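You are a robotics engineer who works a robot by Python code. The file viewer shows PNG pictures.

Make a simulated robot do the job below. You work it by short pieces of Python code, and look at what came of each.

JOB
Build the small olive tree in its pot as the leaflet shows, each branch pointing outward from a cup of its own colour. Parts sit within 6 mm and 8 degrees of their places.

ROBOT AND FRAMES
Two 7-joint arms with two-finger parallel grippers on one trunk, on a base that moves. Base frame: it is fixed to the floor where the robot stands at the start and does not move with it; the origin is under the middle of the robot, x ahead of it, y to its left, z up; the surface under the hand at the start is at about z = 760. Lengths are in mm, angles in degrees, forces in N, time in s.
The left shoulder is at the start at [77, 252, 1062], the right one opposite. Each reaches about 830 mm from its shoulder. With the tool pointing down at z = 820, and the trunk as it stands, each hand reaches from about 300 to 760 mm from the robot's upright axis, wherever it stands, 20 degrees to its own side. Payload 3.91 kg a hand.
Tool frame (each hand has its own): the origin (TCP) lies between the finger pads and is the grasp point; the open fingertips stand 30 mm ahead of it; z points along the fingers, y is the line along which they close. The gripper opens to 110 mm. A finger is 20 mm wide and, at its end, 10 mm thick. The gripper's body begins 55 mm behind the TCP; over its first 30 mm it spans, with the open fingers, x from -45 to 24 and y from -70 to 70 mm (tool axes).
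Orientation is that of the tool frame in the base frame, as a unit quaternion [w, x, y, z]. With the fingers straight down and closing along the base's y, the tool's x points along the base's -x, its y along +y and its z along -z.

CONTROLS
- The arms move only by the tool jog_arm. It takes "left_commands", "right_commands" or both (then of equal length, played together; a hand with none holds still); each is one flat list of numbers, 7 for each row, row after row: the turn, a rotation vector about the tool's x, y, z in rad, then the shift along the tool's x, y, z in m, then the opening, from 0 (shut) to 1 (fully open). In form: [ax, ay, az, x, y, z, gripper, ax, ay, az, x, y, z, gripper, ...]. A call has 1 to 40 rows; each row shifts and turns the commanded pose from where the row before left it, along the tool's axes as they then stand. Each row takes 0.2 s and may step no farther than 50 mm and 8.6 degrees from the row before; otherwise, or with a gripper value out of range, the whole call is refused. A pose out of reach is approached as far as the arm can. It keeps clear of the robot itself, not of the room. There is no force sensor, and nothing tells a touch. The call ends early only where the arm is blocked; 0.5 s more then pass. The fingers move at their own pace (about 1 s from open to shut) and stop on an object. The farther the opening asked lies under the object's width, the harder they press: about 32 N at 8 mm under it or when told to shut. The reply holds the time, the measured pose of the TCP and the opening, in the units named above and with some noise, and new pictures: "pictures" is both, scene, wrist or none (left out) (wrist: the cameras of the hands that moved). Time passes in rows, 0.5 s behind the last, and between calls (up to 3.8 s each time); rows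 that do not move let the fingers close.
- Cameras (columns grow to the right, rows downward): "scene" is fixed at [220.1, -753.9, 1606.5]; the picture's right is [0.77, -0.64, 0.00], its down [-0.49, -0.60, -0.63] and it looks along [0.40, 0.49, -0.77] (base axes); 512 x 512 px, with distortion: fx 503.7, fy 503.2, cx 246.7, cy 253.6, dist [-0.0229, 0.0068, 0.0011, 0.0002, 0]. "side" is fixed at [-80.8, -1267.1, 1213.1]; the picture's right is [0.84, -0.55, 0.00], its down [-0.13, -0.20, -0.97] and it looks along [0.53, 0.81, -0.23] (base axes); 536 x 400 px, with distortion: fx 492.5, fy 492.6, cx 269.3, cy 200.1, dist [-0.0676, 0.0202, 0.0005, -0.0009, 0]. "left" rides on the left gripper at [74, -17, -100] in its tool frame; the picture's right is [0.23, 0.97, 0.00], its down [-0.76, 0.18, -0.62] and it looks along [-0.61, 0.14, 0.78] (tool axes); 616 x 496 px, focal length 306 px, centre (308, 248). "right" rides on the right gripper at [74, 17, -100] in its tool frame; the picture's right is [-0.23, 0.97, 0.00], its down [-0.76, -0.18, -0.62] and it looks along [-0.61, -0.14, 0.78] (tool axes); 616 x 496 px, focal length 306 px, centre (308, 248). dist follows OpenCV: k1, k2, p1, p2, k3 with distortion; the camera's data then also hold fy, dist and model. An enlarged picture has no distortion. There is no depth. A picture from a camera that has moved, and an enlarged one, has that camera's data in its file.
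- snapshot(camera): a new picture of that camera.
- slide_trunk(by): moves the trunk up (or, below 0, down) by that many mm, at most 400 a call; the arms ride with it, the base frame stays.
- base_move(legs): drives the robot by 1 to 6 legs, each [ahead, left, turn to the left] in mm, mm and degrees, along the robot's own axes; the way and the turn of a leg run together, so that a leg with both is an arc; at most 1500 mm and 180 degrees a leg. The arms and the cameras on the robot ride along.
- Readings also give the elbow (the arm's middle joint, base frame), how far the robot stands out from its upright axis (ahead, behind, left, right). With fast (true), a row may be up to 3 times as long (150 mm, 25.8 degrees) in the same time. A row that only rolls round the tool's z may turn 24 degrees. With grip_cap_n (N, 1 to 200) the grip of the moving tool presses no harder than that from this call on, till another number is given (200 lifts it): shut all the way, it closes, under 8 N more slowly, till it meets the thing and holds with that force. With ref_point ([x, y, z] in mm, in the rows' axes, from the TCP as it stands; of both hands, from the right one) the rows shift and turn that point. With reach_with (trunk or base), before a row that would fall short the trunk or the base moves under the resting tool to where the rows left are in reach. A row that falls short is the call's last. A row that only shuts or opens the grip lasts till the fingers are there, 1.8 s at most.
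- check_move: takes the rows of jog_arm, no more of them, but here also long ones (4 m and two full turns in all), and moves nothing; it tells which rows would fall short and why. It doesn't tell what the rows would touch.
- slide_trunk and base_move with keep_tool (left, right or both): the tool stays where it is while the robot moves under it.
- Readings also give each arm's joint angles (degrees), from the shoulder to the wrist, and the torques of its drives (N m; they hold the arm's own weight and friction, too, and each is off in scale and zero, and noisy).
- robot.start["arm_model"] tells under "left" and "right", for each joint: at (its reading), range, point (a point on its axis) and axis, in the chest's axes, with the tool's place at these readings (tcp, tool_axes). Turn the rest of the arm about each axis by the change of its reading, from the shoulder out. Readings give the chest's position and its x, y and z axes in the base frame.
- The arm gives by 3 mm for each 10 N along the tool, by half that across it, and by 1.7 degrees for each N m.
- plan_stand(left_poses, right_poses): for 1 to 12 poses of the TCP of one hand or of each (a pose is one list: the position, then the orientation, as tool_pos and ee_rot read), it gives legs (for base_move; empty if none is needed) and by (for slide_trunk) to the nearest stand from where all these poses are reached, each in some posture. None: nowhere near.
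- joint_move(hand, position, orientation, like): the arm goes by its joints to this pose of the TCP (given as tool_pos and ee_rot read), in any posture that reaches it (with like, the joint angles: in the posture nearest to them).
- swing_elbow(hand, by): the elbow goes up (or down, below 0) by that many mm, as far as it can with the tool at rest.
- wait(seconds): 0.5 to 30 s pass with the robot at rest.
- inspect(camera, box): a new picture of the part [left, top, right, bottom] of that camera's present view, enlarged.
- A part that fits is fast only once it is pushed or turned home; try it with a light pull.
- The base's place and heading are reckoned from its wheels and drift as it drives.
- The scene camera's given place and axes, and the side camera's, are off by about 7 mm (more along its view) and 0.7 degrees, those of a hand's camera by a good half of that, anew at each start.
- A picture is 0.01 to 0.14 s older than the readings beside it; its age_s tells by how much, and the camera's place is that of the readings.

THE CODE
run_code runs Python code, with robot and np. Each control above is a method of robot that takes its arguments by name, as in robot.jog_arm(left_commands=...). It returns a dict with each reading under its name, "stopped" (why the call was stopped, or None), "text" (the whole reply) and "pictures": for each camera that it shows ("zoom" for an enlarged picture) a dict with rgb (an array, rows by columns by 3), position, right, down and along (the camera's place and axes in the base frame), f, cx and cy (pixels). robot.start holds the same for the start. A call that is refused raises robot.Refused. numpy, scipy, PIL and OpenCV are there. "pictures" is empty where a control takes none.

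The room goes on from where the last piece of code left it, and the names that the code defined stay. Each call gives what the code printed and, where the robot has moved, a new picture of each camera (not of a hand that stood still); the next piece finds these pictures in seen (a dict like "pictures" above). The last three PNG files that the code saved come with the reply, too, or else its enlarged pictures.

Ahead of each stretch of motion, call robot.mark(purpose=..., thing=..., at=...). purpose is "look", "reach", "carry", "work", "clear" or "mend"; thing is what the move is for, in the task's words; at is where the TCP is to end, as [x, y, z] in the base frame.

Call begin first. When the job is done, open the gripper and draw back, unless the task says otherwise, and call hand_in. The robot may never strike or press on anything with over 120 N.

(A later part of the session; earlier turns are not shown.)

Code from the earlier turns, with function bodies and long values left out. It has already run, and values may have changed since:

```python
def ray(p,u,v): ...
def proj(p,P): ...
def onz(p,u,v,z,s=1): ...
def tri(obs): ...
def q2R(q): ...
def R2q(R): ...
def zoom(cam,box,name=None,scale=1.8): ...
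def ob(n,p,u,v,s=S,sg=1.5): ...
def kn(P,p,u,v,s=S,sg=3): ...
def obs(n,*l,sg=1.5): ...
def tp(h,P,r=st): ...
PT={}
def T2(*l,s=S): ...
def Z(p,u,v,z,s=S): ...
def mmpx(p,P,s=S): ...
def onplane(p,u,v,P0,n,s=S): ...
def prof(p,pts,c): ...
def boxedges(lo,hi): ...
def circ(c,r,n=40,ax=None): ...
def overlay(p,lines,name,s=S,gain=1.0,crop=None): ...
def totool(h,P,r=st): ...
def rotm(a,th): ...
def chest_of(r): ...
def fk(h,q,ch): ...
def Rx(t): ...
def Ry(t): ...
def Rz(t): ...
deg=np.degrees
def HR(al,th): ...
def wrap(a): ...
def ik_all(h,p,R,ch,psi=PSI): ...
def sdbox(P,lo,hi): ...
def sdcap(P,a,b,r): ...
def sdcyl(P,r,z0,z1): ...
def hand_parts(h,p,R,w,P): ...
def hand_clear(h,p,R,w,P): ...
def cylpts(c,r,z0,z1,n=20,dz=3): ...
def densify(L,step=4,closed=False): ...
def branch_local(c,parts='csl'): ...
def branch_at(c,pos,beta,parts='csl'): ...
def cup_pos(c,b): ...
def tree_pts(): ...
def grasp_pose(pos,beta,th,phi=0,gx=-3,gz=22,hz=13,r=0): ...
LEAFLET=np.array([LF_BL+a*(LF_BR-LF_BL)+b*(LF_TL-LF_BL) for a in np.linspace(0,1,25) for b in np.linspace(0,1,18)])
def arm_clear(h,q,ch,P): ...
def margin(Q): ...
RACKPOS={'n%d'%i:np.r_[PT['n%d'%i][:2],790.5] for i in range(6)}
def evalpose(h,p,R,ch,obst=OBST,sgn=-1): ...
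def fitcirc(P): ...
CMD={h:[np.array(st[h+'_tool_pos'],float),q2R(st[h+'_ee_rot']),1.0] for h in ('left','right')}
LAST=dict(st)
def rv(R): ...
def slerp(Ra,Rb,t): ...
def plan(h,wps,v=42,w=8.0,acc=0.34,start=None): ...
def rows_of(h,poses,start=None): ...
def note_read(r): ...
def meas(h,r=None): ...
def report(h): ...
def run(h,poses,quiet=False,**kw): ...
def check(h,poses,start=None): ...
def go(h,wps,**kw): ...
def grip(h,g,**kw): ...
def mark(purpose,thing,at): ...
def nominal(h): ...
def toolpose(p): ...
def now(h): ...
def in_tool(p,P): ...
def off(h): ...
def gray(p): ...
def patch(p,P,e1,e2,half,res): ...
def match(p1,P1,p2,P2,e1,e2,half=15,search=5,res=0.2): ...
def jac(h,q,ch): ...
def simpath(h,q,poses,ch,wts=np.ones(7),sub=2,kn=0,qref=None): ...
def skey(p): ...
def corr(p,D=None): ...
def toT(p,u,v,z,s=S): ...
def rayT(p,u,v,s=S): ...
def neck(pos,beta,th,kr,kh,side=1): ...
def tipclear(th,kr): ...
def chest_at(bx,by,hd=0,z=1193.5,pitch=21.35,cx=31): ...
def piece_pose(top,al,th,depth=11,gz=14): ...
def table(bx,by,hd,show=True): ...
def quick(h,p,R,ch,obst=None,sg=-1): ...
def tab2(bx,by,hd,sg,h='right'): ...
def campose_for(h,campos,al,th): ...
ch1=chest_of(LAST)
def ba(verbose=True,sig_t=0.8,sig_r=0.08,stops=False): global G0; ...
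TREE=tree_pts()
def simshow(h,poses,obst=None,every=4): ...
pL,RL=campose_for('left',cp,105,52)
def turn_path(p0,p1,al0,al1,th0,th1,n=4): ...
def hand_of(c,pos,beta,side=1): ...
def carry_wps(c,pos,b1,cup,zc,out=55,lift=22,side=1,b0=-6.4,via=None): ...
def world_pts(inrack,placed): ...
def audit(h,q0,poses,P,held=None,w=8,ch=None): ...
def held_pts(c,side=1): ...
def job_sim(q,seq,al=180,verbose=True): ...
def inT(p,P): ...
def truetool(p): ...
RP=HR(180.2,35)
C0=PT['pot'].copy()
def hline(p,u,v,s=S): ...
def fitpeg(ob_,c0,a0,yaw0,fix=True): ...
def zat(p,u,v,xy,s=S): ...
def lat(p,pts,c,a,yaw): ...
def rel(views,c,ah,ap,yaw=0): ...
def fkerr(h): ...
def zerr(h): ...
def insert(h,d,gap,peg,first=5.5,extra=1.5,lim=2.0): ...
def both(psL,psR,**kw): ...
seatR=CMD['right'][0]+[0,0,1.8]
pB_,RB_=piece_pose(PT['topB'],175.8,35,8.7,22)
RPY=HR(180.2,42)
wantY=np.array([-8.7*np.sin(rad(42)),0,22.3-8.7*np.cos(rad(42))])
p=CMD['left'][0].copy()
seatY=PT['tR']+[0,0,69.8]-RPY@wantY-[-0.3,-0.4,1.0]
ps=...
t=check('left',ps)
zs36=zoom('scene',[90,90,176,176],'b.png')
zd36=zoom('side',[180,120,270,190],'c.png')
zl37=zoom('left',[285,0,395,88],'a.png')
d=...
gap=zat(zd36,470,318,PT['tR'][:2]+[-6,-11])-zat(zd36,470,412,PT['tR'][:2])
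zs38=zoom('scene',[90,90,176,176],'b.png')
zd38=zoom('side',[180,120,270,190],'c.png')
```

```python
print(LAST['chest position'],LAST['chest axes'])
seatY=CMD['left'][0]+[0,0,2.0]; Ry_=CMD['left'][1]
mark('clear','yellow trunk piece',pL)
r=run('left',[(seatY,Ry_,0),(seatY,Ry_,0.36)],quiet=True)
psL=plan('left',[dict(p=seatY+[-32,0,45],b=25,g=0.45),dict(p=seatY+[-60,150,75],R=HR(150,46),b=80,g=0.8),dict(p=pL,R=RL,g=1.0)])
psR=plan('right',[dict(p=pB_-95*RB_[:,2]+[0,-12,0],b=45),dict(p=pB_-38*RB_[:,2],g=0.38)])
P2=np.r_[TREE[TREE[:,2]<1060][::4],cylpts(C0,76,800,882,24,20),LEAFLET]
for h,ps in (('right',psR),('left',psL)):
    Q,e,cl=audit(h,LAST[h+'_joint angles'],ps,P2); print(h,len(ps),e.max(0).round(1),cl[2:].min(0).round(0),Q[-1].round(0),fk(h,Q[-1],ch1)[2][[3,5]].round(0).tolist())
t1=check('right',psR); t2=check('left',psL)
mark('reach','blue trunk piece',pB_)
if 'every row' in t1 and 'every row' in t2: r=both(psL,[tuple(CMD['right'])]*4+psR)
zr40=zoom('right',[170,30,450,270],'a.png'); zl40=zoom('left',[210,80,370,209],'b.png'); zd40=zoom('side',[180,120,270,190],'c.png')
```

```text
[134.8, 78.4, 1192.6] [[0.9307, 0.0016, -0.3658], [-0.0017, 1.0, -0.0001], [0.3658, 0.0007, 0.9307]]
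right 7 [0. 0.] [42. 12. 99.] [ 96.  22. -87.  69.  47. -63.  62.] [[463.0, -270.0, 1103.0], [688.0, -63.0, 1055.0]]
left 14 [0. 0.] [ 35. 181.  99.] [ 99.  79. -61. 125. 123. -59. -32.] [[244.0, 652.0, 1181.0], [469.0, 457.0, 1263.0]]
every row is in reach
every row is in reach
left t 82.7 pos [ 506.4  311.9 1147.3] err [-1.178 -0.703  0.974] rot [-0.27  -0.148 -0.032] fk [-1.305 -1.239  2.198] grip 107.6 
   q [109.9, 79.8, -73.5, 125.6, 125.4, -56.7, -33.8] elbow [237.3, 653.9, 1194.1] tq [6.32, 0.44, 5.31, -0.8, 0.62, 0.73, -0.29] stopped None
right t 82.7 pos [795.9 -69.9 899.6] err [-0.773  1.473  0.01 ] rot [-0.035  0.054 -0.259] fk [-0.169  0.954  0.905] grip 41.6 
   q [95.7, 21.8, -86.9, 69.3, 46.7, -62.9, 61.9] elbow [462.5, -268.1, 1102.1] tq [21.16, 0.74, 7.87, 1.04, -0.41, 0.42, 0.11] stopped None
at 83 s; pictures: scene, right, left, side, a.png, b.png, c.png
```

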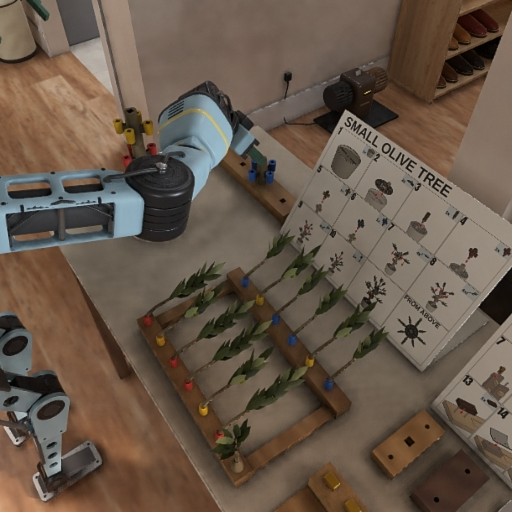

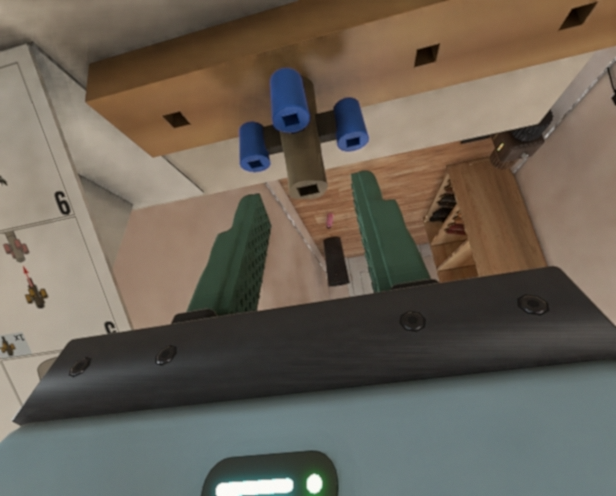

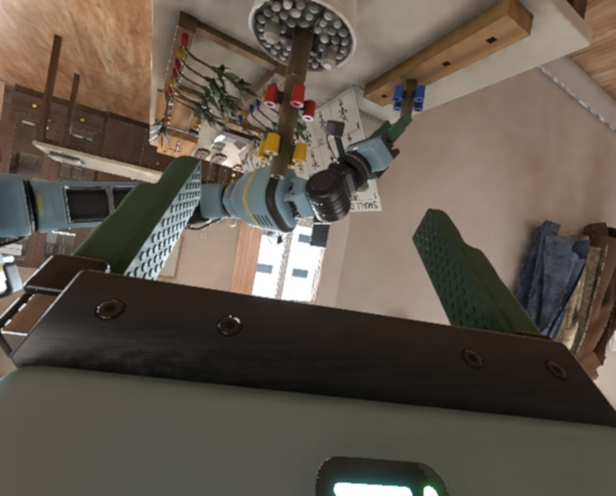

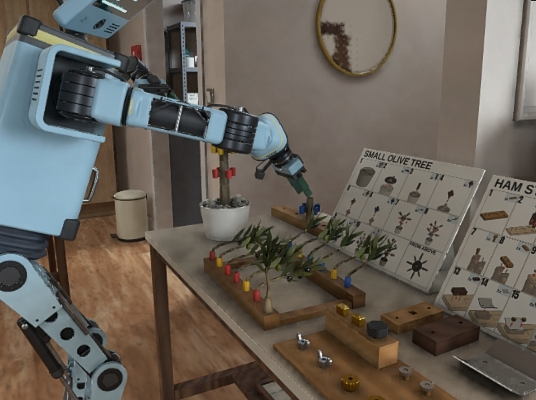

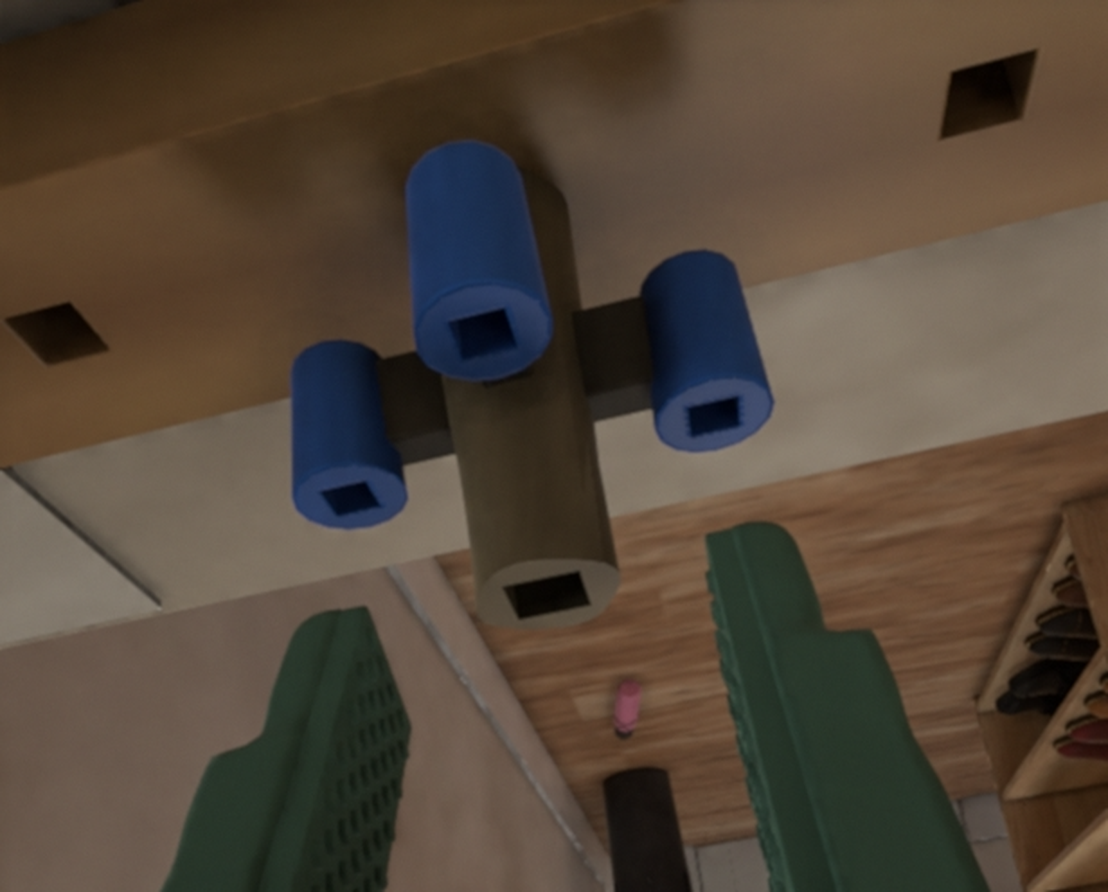

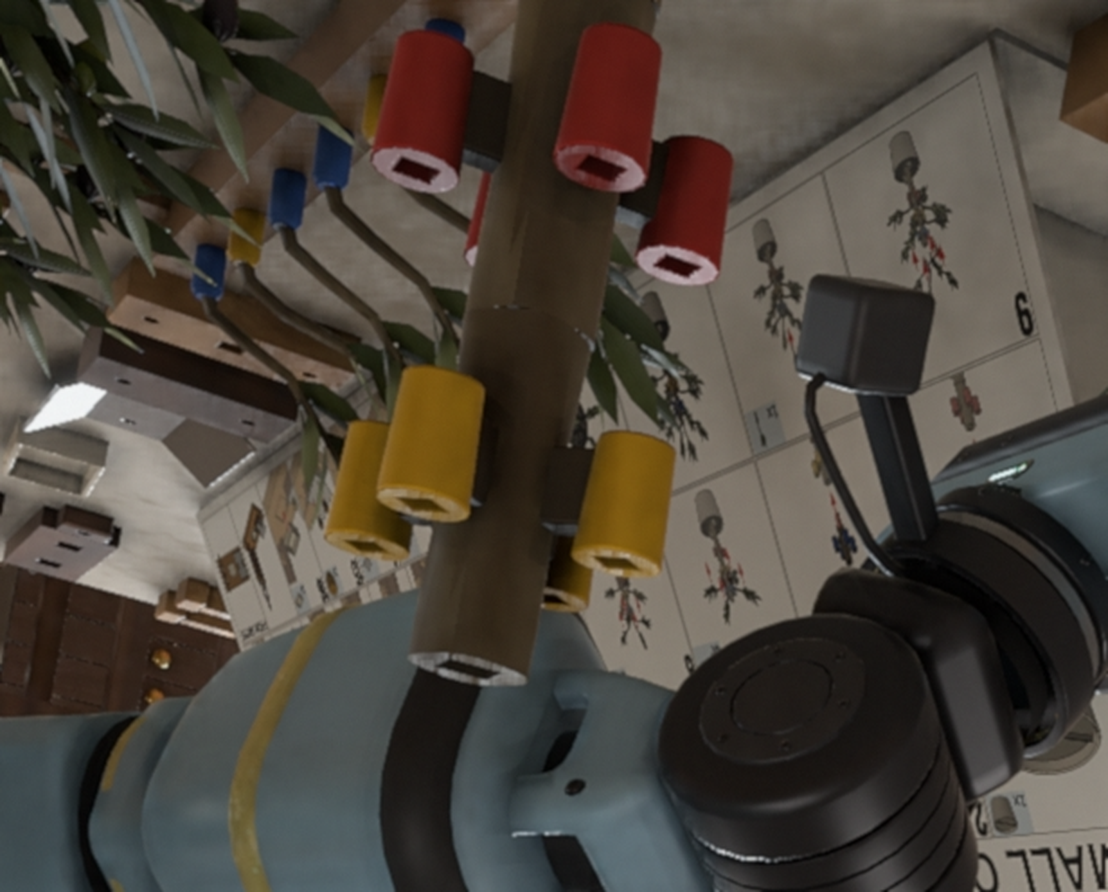

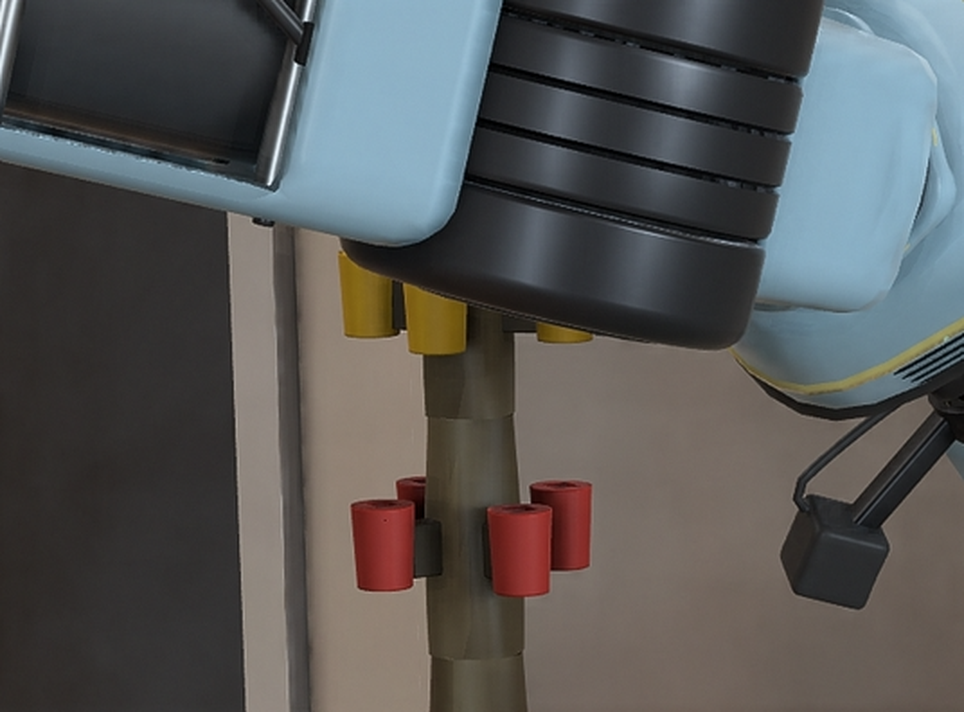

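```python
zs40=zoom('scene',[90,80,176,166],'b.png')
obs('topB',(zr40,546,595)); obs('cB180',(zr40,483,332)); obs('cB270',(zr40,349,498)); obs('cB90',(zr40,713,415))
obs('R180',(zl40,416,169)); obs('R0',(zl40,677,264)); obs('tY',(zl40,468,669))
obs('Y135',(zl40,423,503),(zs38,297,335),(zd38,368,252)); obs('Y225',(zl40,368,547),(zs38,416,442),(zd38,434,266)); obs('Y315',(zd38,564,257))
sd=ba(verbose=False)
k=inT(zr40,PT['topB']); print('true-cmd',truetool(zr40)[0]-CMD['right'][0],'top in tool',k)
p,R=CMD['right'][0].copy(),CMD['right'][1]
ps=plan('right',[dict(p=p+R@(k-[-5.0,0,15.3]),g=0.31)],v=25)
r=run('right',ps+[(ps[-1][0],ps[-1][1],0)])
zr41=zoom('right',[170,30,450,270],'a.png')
p=CMD['right'][0].copy(); seatB=seatR+[0.8,0,139.8]
psB=plan('right',[dict(p=p+[0,0,30],b=0,v=22),dict(p=p+[-10,-15,300],b=120),dict(p=seatB+[0,0,78],R=RP,b=42),dict(p=seatB+[0,0,28.5])])
held=(np.r_[cylpts((0,0),12,-70,0,8,10),cylpts((0,0),7,-94,-70,4,8),cylpts((0,0),38,-48,-23,12,25)]@RB_)+[-5,0,15.3]
Q,e,cl=audit('right',LAST['right_joint angles'],psB,P2,held); print(e.max(0),cl.round(0).T); check('right',psB)
```

```text
true-cmd [-0.209  1.586  0.152] top in tool [-5.466 -1.642 52.986]
right t 84.4 pos [818.6 -74.  869.5] err [0.109 0.621 0.513] rot [-0.06   0.308 -0.148] fk [-0.33   0.963  1.47 ] grip 21.0 
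   q [93.4, 17.4, -86.5, 58.2, 47.1, -57.2, 57.2] elbow [465.4, -245.8, 1088.5] tq [21.31, 0.09, 6.76, 1.22, -0.42, 0.42, 0.13] stopped None
[0. 0.] [[ 50.  64.  78.  76.  76.  90. 113. 132. 145. 153. 160. 139. 124. 121. 104.  83.  76.]
 [ 40.  40.  43.  60.  88. 117. 148. 175. 196. 210. 218. 224. 232. 242. 233. 217. 212.]
 [ 94.  94.  93.  94. 100. 106. 117. 139. 166. 145. 120.  89.  64.  48.  31.  11.   6.]]
every row is in reach
at 84 s; pictures: scene, right, side, b.png, a.png
```

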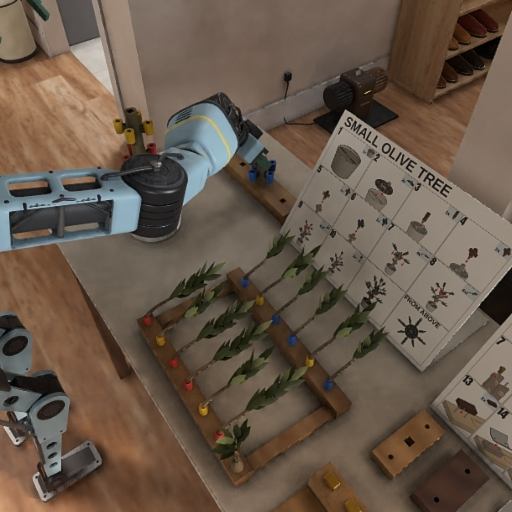

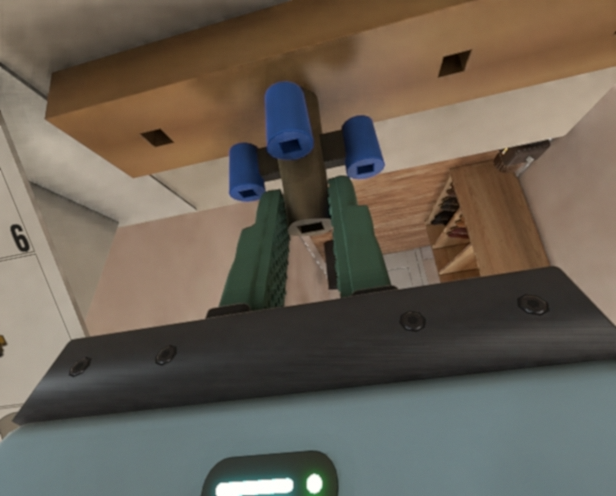

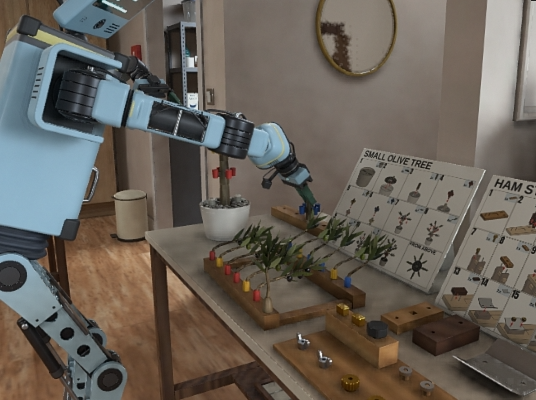

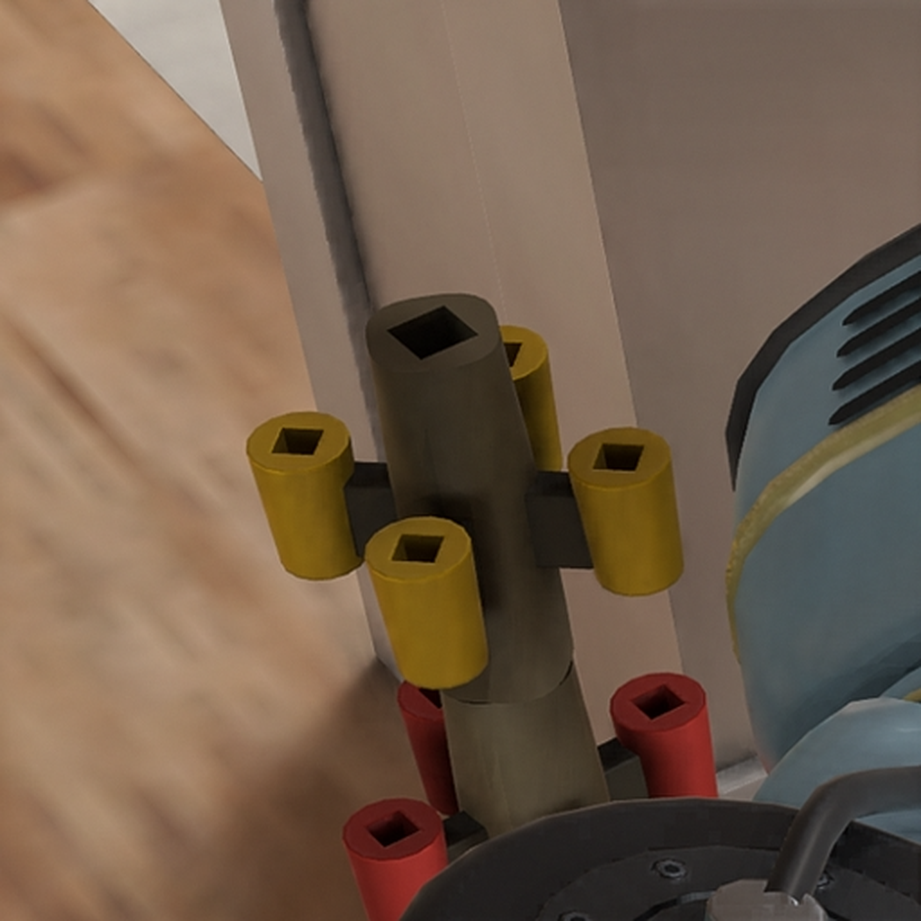

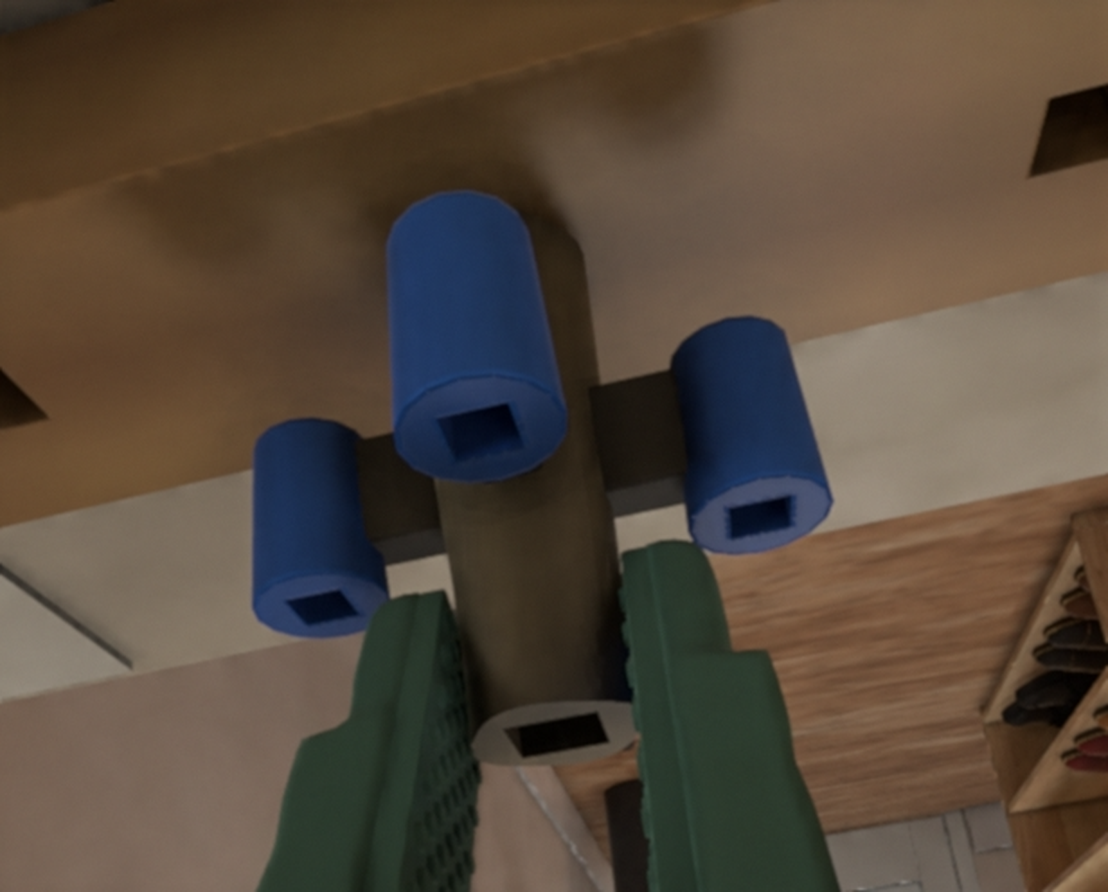

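```python
obs('tY',(zs40,433,332)); obs('Y315',(zs40,620,457)); obs('R0',(zs40,658,702))
mark('carry','blue trunk piece',seatB)
r=run('right',psB)
zr42=zoom('right',[235,20,345,108],'a.png'); zl42=zoom('left',[222,140,325,223],'b.png'); zd42=zoom('side',[180,100,270,170],'c.png')
```

```text
right t 88.3 pos [ 559.     3.2 1167.4] err [-1.006  0.019  0.899] rot [-0.144  0.087 -0.125] fk [-0.729 -0.803  1.75 ] grip 21.0 
   q [126.8, 27.9, -80.4, 120.5, 75.2, -98.9, 89.9] elbow [452.0, -300.6, 1274.5] tq [15.28, 0.65, 8.1, -2.45, -0.65, 0.29, 0.02] stopped None
at 88 s; pictures: scene, right, side, a.png, b.png, c.png
```

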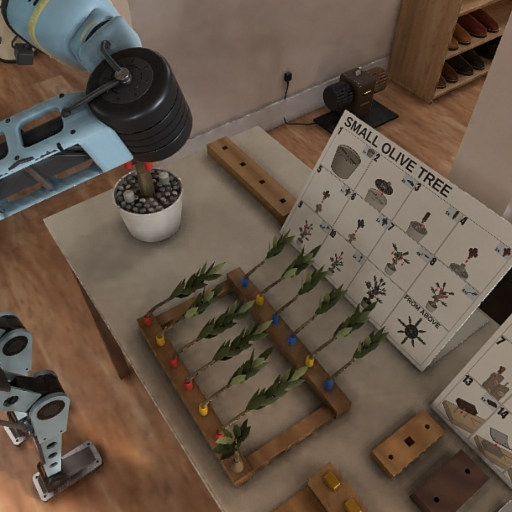

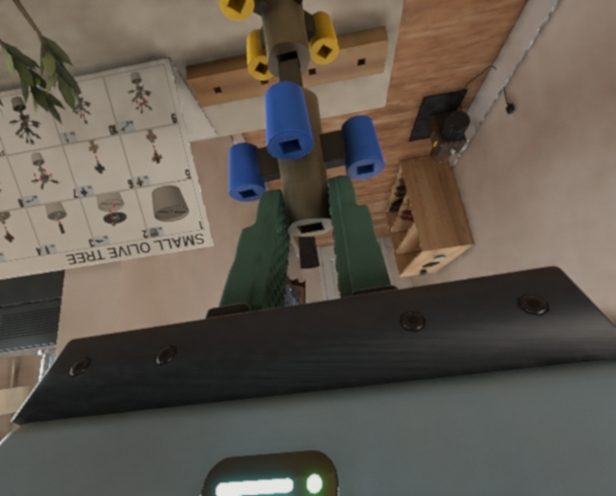

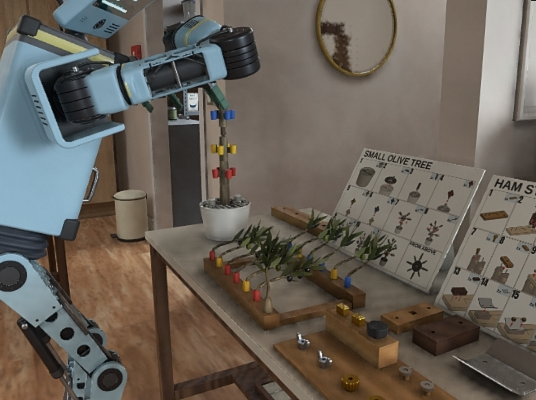

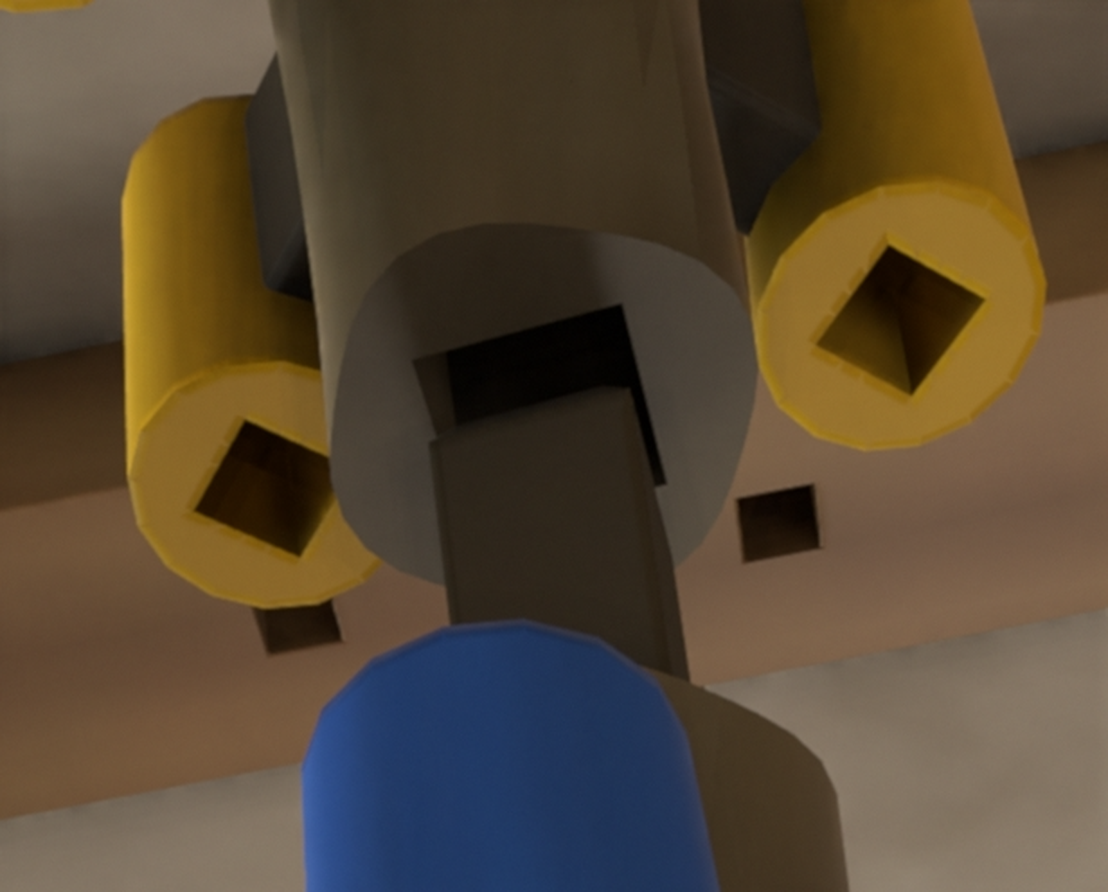

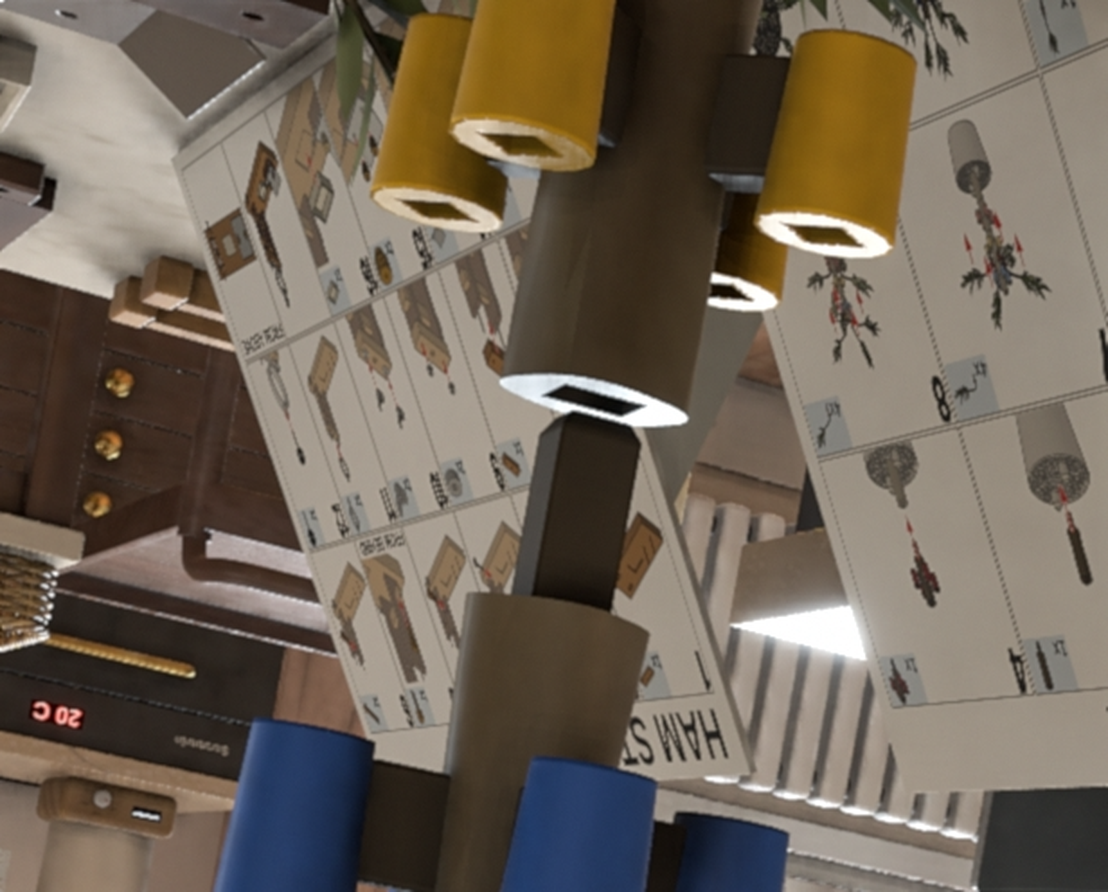

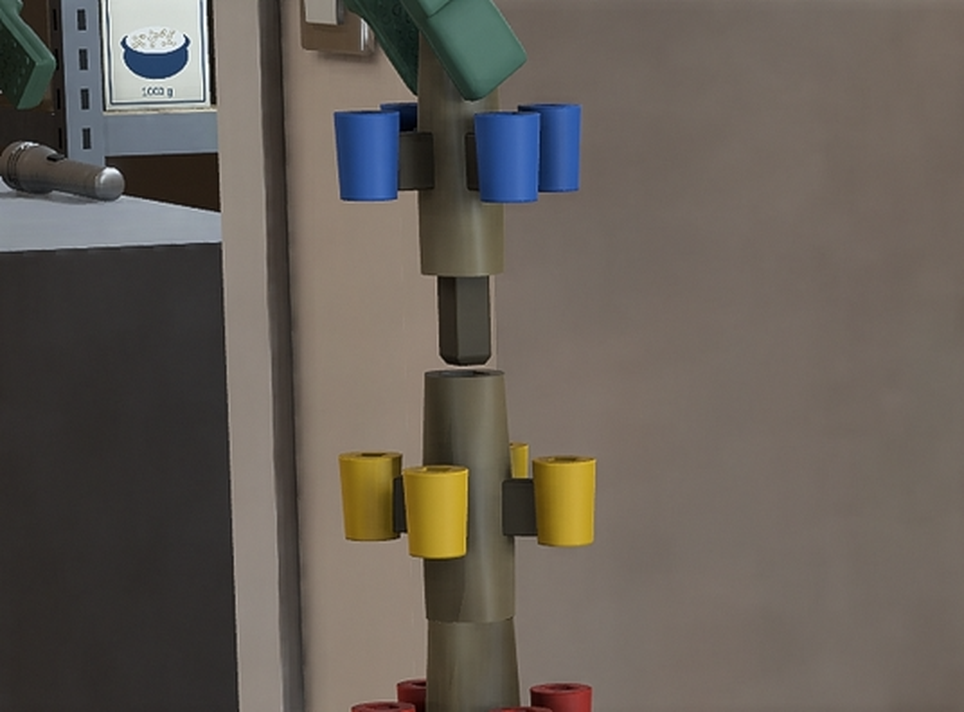

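```python
obs('tY',(zd42,464.5,373),(zl42,595,401)); obs('Y45',(zl42,825,235),(zr42,901,320),(zl40,616,561)); obs('Y315',(zr42,271,490)); obs('tY',(zr42,541,421),sg=3)
d=rel([(zr42,[(414,360,(-1,-1)),(622,304,(-1,1)),(666,485,(1,1))],[(430,446,(-1,-1)),(631,394,(-1,1)),(689,675,(1,1))],1),
       (zl42,[(565,385,(-1,1)),(646,405,(1,1)),(543,396,(-1,-1))],[(559,430,(-1,1)),(640,445,(1,1)),(539,440,(-1,-1))],1),
       (zd42,[(464.5,373,(0,0))],[(439,345,(-1,1)),(491,345,(1,-1))],0.7)],PT['tY'],5.6,5.25)
gap=zat(zd42,462,276,PT['tY'][:2]+[-5,-10])-zat(zd42,464,373,PT['tY'][:2]); print(gap)
if np.abs(d).max()<2.5: insert('right',d,gap,24)
zd43=zoom('side',[180,100,270,170],'c.png')
```

```text
Traceback (most recent call last):
  File "code75", line 5, in <module>
    (zd42,[(464.5,373,(0,0))],[(439,345,(-1,1)),(491,345,(1,-1))],0.7)],PT['tY'],5.6,5.25)
                                                                        ~~^^^^^^
KeyError: 'tY'
at 88 s; pictures: none, as the robot has not moved
```

```python
sd=ba(verbose=False)
for n in ('tR','tY','Y45','Y135','Y225','Y315','R0','R180','R270'): print(n,(PT[n]-PT['pot']).round(2))
d=rel([(zr42,[(414,360,(-1,-1)),(622,304,(-1,1)),(666,485,(1,1))],[(430,446,(-1,-1)),(631,394,(-1,1)),(689,675,(1,1))],1),
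       (zl42,[(565,385,(-1,1)),(646,405,(1,1)),(543,396,(-1,-1))],[(559,430,(-1,1)),(640,445,(1,1)),(539,440,(-1,-1))],1),
       (zd42,[(464.5,373,(0,0))],[(439,345,(-1,1)),(491,345,(1,-1))],0.7)],PT['tY'],5.6,5.25)
gap=zat(zd42,462,276,PT['tY'][:2]+[-5,-10])-zat(zd42,464,373,PT['tY'][:2]); print(gap)
if np.abs(d).max()<2.5: insert('right',d,gap,24)
zd43=zoom('side',[180,100,270,170],'c.png')
```

```text
tR [ -0.35  -0.4  139.61]
tY [ -0.54  -0.93 209.62]
Y45 [ 19.78  19.71 185.86]
Y135 [-21.08  19.57 185.54]
Y225 [-21.06 -21.38 185.7 ]
Y315 [ 20.18 -21.42 185.5 ]
R0 [ 28.23  -0.45 115.87]
R180 [-29.39  -0.46 115.98]
R270 [ -0.51 -29.45 115.83]
right n [0.11 0.99] hole [0.05 0.23 0.2 ] peg [-0.08  0.31  0.24]
left n [0.96 0.27] hole [-0.17 -0.22  0.18] peg [-0.17  0.35  0.23]
side n [-0.89  0.46] hole [-0.26] peg [-0.31 -0.93]
peg - hole [ 0.28 -0.06] res [-0.03  0.04  0.06]
28.428156311227895
right t 89.3 pos [ 558.9    3.2 1156.5] err [-0.829 -0.045 -0.072] rot [-0.144  0.087 -0.125] fk [ 0.14  -0.745  0.297] grip 21.0 
   q [124.9, 28.0, -81.8, 121.3, 73.4, -97.9, 90.8] elbow [447.9, -301.5, 1273.3] tq [15.21, -0.22, 7.83, -2.51, -0.69, 0.24, 0.13] stopped None
lag -1.33
right t 90.7 pos [ 559.5    4.1 1139.1] err [-0.229  0.855  2.528] rot [-0.143 -0.166 -0.125] fk [-0.265 -0.261  1.971] grip 21.0 
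   q [123.0, 28.1, -83.2, 122.6, 70.8, -97.2, 92.1] elbow [452.6, -301.5, 1261.7] tq [13.37, -0.17, 6.42, -1.68, -0.19, 0.25, 0.12] stopped None
lag at seat 0.57
at 91 s; pictures: scene, right, side, c.png
```

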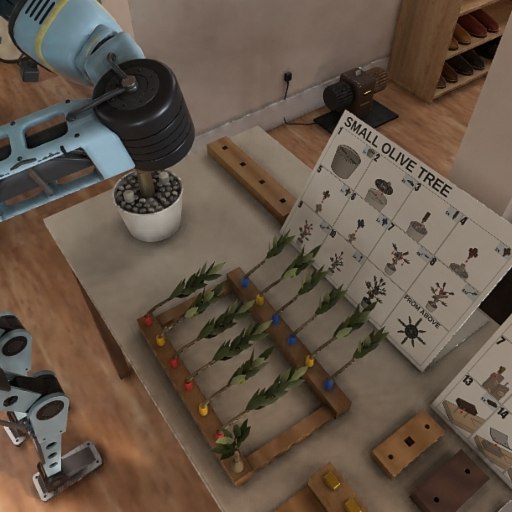

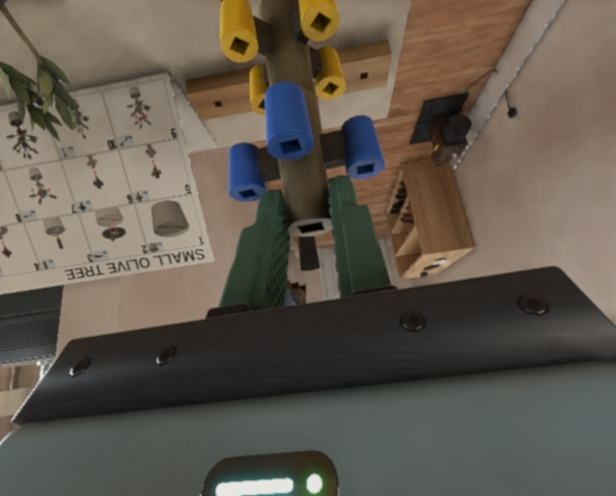

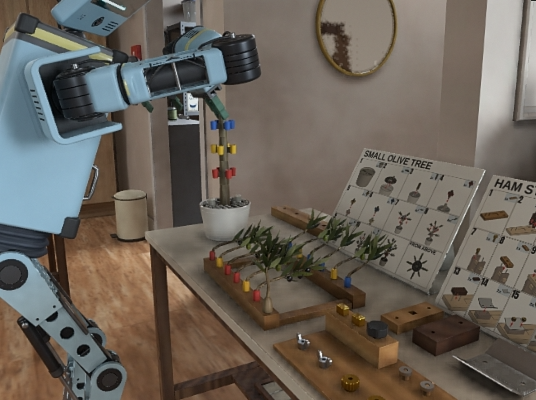

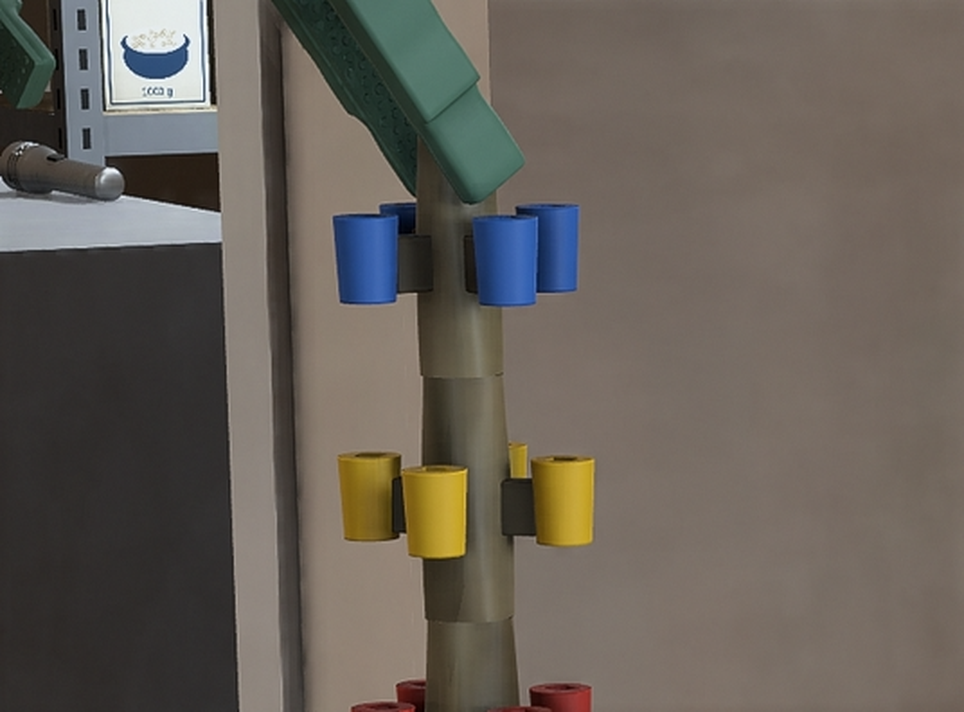

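```python
C0=PT['pot']+[-0.4,-0.5,0]; CUPZ={'R':115.9,'Y':185.7,'B':255.7}; TREE=tree_pts(); TS=TREE[::25]
nn=np.array([PT['n%d'%i][:2] for i in range(6)]); ff=np.array([PT['f%d'%i][:2] for i in range(6)])
step=(np.polyfit(range(6),nn,1)[0]+np.polyfit(range(6),ff,1)[0])/2; print(step,np.linalg.norm(step),deg(np.arctan2(step[0],-step[1])))
for i in range(6):
    RACKPOS['n%d'%i]=np.r_[nn.mean(0)+step*(i-2.5),789.7]; RACKPOS['f%d'%i]=np.r_[ff.mean(0)+step*(i-2.5),789.2]
SPR=RACKPOS['n5']+np.r_[step,0]; print(RACKPOS['n0'],RACKPOS['f0'],SPR)
SPRIGPTS=np.concatenate([cylpts(SPR,10,790,818,10,7),cylpts(SPR,4,818,905,6,7),cylpts(SPR,30,880,885,12),cylpts(SPR,40,905,915,12,10),cylpts(SPR,20,935,950,8,15)])
INR=list(RACKPOS); PLACED=[]
ch1=chest_of(LAST); WP=world_pts(INR,PLACED)
seatB=CMD['right'][0]+[0,0,1.6]; Rb=CMD['right'][1]
pg,Rg=hand_of('R',RACKPOS['n0'],-6.4)
def jaudit(h,q0,q1,P,n=21,show=False):
    out=[];pp=[]
    for t in np.linspace(0,1,n):
        q=np.array(q0)+(np.array(q1)-q0)*t; p,R,J,_=fk(h,q,ch1); pp.append(p)
        out.append((min(v.min() for v in hand_parts(h,p,R,40,P).values()),arm_clear(h,q,ch1,P)))
        if show: print(p.round(0),R[:,2].round(2),np.round(out[-1]))
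    pp=np.array(pp); dev=sdcap(pp,pp[0],pp[-1],0).max()
    return np.array(out).min(0).round(0),round(dev),round(min(pp[0,2],pp[-1,2])-pp[:,2].min())
for ret in ([470,-120,1170],[480,-220,1150],[470,-300,1120]):
    ps=plan('right',[dict(p=seatB+[-25,0,45],b=30),dict(p=ret)],start=(seatB,Rb,.35)); Q,e=simpath('right',LAST['right_joint angles'],ps,ch1); q0=Q[-1]
    for up in (130,200):
        pj=pg-60*Rg[:,2]+[0,0,up]
        Qs,E,W,pss=ik_all('right',pj,Rg,ch1,np.array([80.,100.])); 
        for q1 in Qs[(Qs[:,5]>0)&(Qs[:,1]<90)&(Qs[:,0]>20)]: print(ret,up,q0.round(0),q1.round(0),jaudit('right',q0,q1,WP))
```

```text
[ -5.875 -51.576] 51.90975700809341 -6.498970818337306
[ 412.052 -235.589  789.7  ] [ 607.343 -283.62   789.2  ] [ 376.8   -545.046  789.7  ]
[470, -120, 1170] 130 [132.  54. -78. 144.  86. -97.  89.] [ 92.  62. -68. 111. -71. 114.  61.] (array([ 71., 124.]), 221, 0)
[470, -120, 1170] 130 [132.  54. -78. 144.  86. -97.  89.] [ 126.   62. -111.  111.  -62.   98.   54.] (array([ 49., 150.]), 201, 0)
[470, -120, 1170] 200 [132.  54. -78. 144.  86. -97.  89.] [ 139.   61. -114.  110.  -54.  104.   54.] (array([ 69., 173.]), 216, 0)
[480, -220, 1150] 130 [ 148.   77. -100.  144.   84.  -85.   67.] [ 92.  62. -68. 111. -71. 114.  61.] (array([ 85., 124.]), 235, 0)
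[480, -220, 1150] 130 [ 148.   77. -100.  144.   84.  -85.   67.] [ 126.   62. -111.  111.  -62.   98.   54.] (array([ 60., 168.]), 213, 0)
[480, -220, 1150] 200 [ 148.   77. -100.  144.   84.  -85.   67.] [ 139.   61. -114.  110.  -54.  104.   54.] (array([ 94., 206.]), 232, 0)
[470, -300, 1120] 130 [ 161.   97. -117.  144.   80.  -85.   48.] [ 92.  62. -68. 111. -71. 114.  61.] (array([ 93., 124.]), 261, 0)
[470, -300, 1120] 130 [ 161.   97. -117.  144.   80.  -85.   48.] [ 126.   62. -111.  111.  -62.   98.   54.] (array([ 70., 168.]), 241, 0)
[470, -300, 1120] 200 [ 161.   97. -117.  144.   80.  -85.   48.] [ 139.   61. -114.  110.  -54.  104.   54.] (array([103., 206.]), 256, 0)
at 91 s; pictures: none, as the robot has not moved
```

```python
best=[]
for ret,al,th in (([560,-130,1190],200,40),([580,-170,1190],220,45),([600,-200,1170],230,50),([560,-110,1200],210,50)):
    ps=plan('right',[dict(p=seatB+[-20,0,45],b=30),dict(p=ret,R=HR(al,th))],start=(seatB,Rb,.35)); Q,e,cl=audit('right',LAST['right_joint angles'],ps,WP); q0=Q[-1]
    for up,th2,al2 in ((120,29,-6.4),(150,15,-6.4),(170,5,-6.4)):
        pj=pg+[40,0,up]; Rj=HR(al2,th2)
        Qs,E,W,pss=ik_all('right',pj,Rj,ch1,np.array([95.,110.])); 
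        for q1 in Qs[(Qs[:,5]>0)&(Qs[:,1]<90)&(Qs[:,0]>20)]: print(ret,al,th,e.max().round(0),cl[3:,:2].min(0).round(0),'|',up,th2,q0.round(0),q1.round(0),jaudit('right',q0,q1,WP,11))
```

```text
[560, -130, 1190] 200 40 0.0 [ 29. 200.] | 120 29 [121.  59. -72. 130.  80. -82.  52.] [106.  61. -97. 107. -72.  98.  53.] (array([ 17., 144.]), 147, 0)
[560, -130, 1190] 200 40 0.0 [ 29. 200.] | 120 29 [121.  59. -72. 130.  80. -82.  52.] [ 128.   57. -124.  107.  -64.   87.   49.] (array([ -2., 136.]), 140, 0)
[560, -130, 1190] 200 40 0.0 [ 29. 200.] | 150 15 [121.  59. -72. 130.  80. -82.  52.] [ 116.   66. -101.  118.  -78.   92.   58.] (array([ 41., 163.]), 148, 0)
[560, -130, 1190] 200 40 0.0 [ 29. 200.] | 150 15 [121.  59. -72. 130.  80. -82.  52.] [ 141.   61. -132.  118.  -71.   79.   54.] (array([ 17., 153.]), 138, 0)
[560, -130, 1190] 200 40 0.0 [ 29. 200.] | 170 5 [121.  59. -72. 130.  80. -82.  52.] [ 124.   70. -104.  125.  -83.   88.   62.] (array([ 58., 175.]), 150, 0)
[560, -130, 1190] 200 40 0.0 [ 29. 200.] | 170 5 [121.  59. -72. 130.  80. -82.  52.] [ 151.   63. -137.  125.  -77.   74.   59.] (array([ 33., 166.]), 140, 0)
[580, -170, 1190] 220 45 0.0 [ 27. 185.] | 120 29 [115.  70. -69. 123.  93. -67.  16.] [106.  61. -97. 107. -72.  98.  53.] (array([ 31., 144.]), 131, 0)
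[580, -170, 1190] 220 45 0.0 [ 27. 185.] | 120 29 [115.  70. -69. 123.  93. -67.  16.] [ 128.   57. -124.  107.  -64.   87.   49.] (array([ 12., 142.]), 129, 0)
[580, -170, 1190] 220 45 0.0 [ 27. 185.] | 150 15 [115.  70. -69. 123.  93. -67.  16.] [ 116.   66. -101.  118.  -78.   92.   58.] (array([ 53., 163.]), 133, 0)
[580, -170, 1190] 220 45 0.0 [ 27. 185.] | 150 15 [115.  70. -69. 123.  93. -67.  16.] [ 141.   61. -132.  118.  -71.   79.   54.] (array([ 27., 161.]), 132, 0)
[580, -170, 1190] 220 45 0.0 [ 27. 185.] | 170 5 [115.  70. -69. 123.  93. -67.  16.] [ 124.   70. -104.  125.  -83.   88.   62.] (array([ 65., 182.]), 137, 0)
[580, -170, 1190] 220 45 0.0 [ 27. 185.] | 170 5 [115.  70. -69. 123.  93. -67.  16.] [ 151.   63. -137.  125.  -77.   74.   59.] (array([ 43., 181.]), 137, 0)
[600, -200, 1170] 230 50 0.0 [ 23. 176.] | 120 29 [108.  74. -69. 116. 105. -58.  -9.] [106.  61. -97. 107. -72.  98.  53.] (array([ 36., 144.]), 129, 0)
[600, -200, 1170] 230 50 0.0 [ 23. 176.] | 120 29 [108.  74. -69. 116. 105. -58.  -9.] [ 128.   57. -124.  107.  -64.   87.   49.] (array([ 15., 142.]), 138, 0)
[600, -200, 1170] 230 50 0.0 [ 23. 176.] | 150 15 [108.  74. -69. 116. 105. -58.  -9.] [ 116.   66. -101.  118.  -78.   92.   58.] (array([ 58., 163.]), 142, 0)
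[600, -200, 1170] 230 50 0.0 [ 23. 176.] | 150 15 [108.  74. -69. 116. 105. -58.  -9.] [ 141.   61. -132.  118.  -71.   79.   54.] (array([ 32., 161.]), 145, 0)
[600, -200, 1170] 230 50 0.0 [ 23. 176.] | 170 5 [108.  74. -69. 116. 105. -58.  -9.] [ 124.   70. -104.  125.  -83.   88.   62.] (array([ 70., 176.]), 152, 0)
[600, -200, 1170] 230 50 0.0 [ 23. 176.] | 170 5 [108.  74. -69. 116. 105. -58.  -9.] [ 151.   63. -137.  125.  -77.   74.   59.] (array([ 44., 176.]), 153, 0)
[560, -110, 1200] 210 50 0.0 [ 31. 196.] | 120 29 [118.  63. -71. 133.  77. -70.  46.] [106.  61. -97. 107. -72.  98.  53.] (array([ 28., 144.]), 119, 0)
[560, -110, 1200] 210 50 0.0 [ 31. 196.] | 120 29 [118.  63. -71. 133.  77. -70.  46.] [ 128.   57. -124.  107.  -64.   87.   49.] (array([  5., 137.]), 112, 0)
[560, -110, 1200] 210 50 0.0 [ 31. 196.] | 150 15 [118.  63. -71. 133.  77. -70.  46.] [ 116.   66. -101.  118.  -78.   92.   58.] (array([ 52., 163.]), 122, 0)
[560, -110, 1200] 210 50 0.0 [ 31. 196.] | 150 15 [118.  63. -71. 133.  77. -70.  46.] [ 141.   61. -132.  118.  -71.   79.   54.] (array([ 30., 155.]), 112, 0)
[560, -110, 1200] 210 50 0.0 [ 31. 196.] | 170 5 [118.  63. -71. 133.  77. -70.  46.] [ 124.   70. -104.  125.  -83.   88.   62.] (array([ 67., 178.]), 127, 0)
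[560, -110, 1200] 210 50 0.0 [ 31. 196.] | 170 5 [118.  63. -71. 133.  77. -70.  46.] [ 151.   63. -137.  125.  -77.   74.   59.] (array([ 44., 167.]), 116, 0)
at 91 s; pictures: none, as the robot has not moved
```

```python
ret=np.array([570,-150,1195.])
psr=plan('right',[dict(p=seatB+[-20,0,48],b=30,g=0.3),dict(p=ret,R=HR(210,42),g=0.24)],start=(seatB,Rb,.32))
Q,e,cl=audit('right',LAST['right_joint angles'],psr,WP); q0=Q[-1]; print(cl.round(0).T)
pj=pg+[35,0,195]; Rj=HR(-6.4,8)
Qs,E,W,pss=ik_all('right',pj,Rj,ch1,np.array([92.])); q1=Qs[(Qs[:,5]>0)&(Qs[:,1]<90)&(Qs[:,0]>20)][0]; print(q1.round(0),jaudit('right',q0,q1,WP,11,True))
t=check('right',psr); assert 'every row' in t
mark('clear','blue trunk piece',ret)
r=run('right',[(seatB,Rb,0),(seatB,Rb,0.32)],quiet=True)
r=run('right',psr)
print(jaudit('right',LAST['right_joint angles'],q1,WP,21))
```

```text
[[  5.  11.  28.  36.  64.  86. 102. 108.]
 [144. 162. 187. 204. 217. 208. 199. 197.]
 [ 99.  99.  99.  99.  99.  99.  99.  99.]]
[ 570. -150. 1195.] [ 0.58  0.33 -0.74] [103. 197.]
[ 614. -137. 1236.] [ 0.78  0.41 -0.47] [131. 195.]
[ 632. -120. 1282.] [ 0.85  0.51 -0.17] [163. 194.]
[ 622.  -98. 1317.] [0.77 0.64 0.07] [170. 193.]
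[ 592.  -71. 1328.] [0.59 0.79 0.19] [163. 192.]
[ 552.  -48. 1308.] [0.35 0.92 0.15] [146. 192.]
[ 513.  -38. 1259.] [ 0.13  0.99 -0.05] [110. 191.]
[ 484.  -51. 1191.] [-0.04  0.94 -0.34] [ 79. 190.]
[ 469.  -92. 1119.] [-0.14  0.74 -0.66] [ 76. 189.]
[ 467. -157. 1062.] [-0.16  0.42 -0.89] [118. 189.]
[ 472. -238. 1031.] [-0.14  0.02 -0.99] [124. 188.]
[122.  69. -98. 124. -78.  94.  61.] (array([ 76., 188.]), 156, 0)
every row is in reach
right t 93.8 pos [ 568.6 -150.7 1194.2] err [-1.4 -0.7 -0.8] rot [ 0.016  0.142 -0.049] fk [-2.298 -0.555 -1.596] grip 27.1 
   q [118.4, 65.4, -70.1, 126.8, 86.0, -74.3, 34.6] elbow [313.4, -464.4, 1223.2] tq [12.23, -0.58, 7.73, -2.55, -0.24, 0.59, 0.05] stopped None
(array([ 76., 188.]), 157, 0)
at 94 s; pictures: scene, right, side
```

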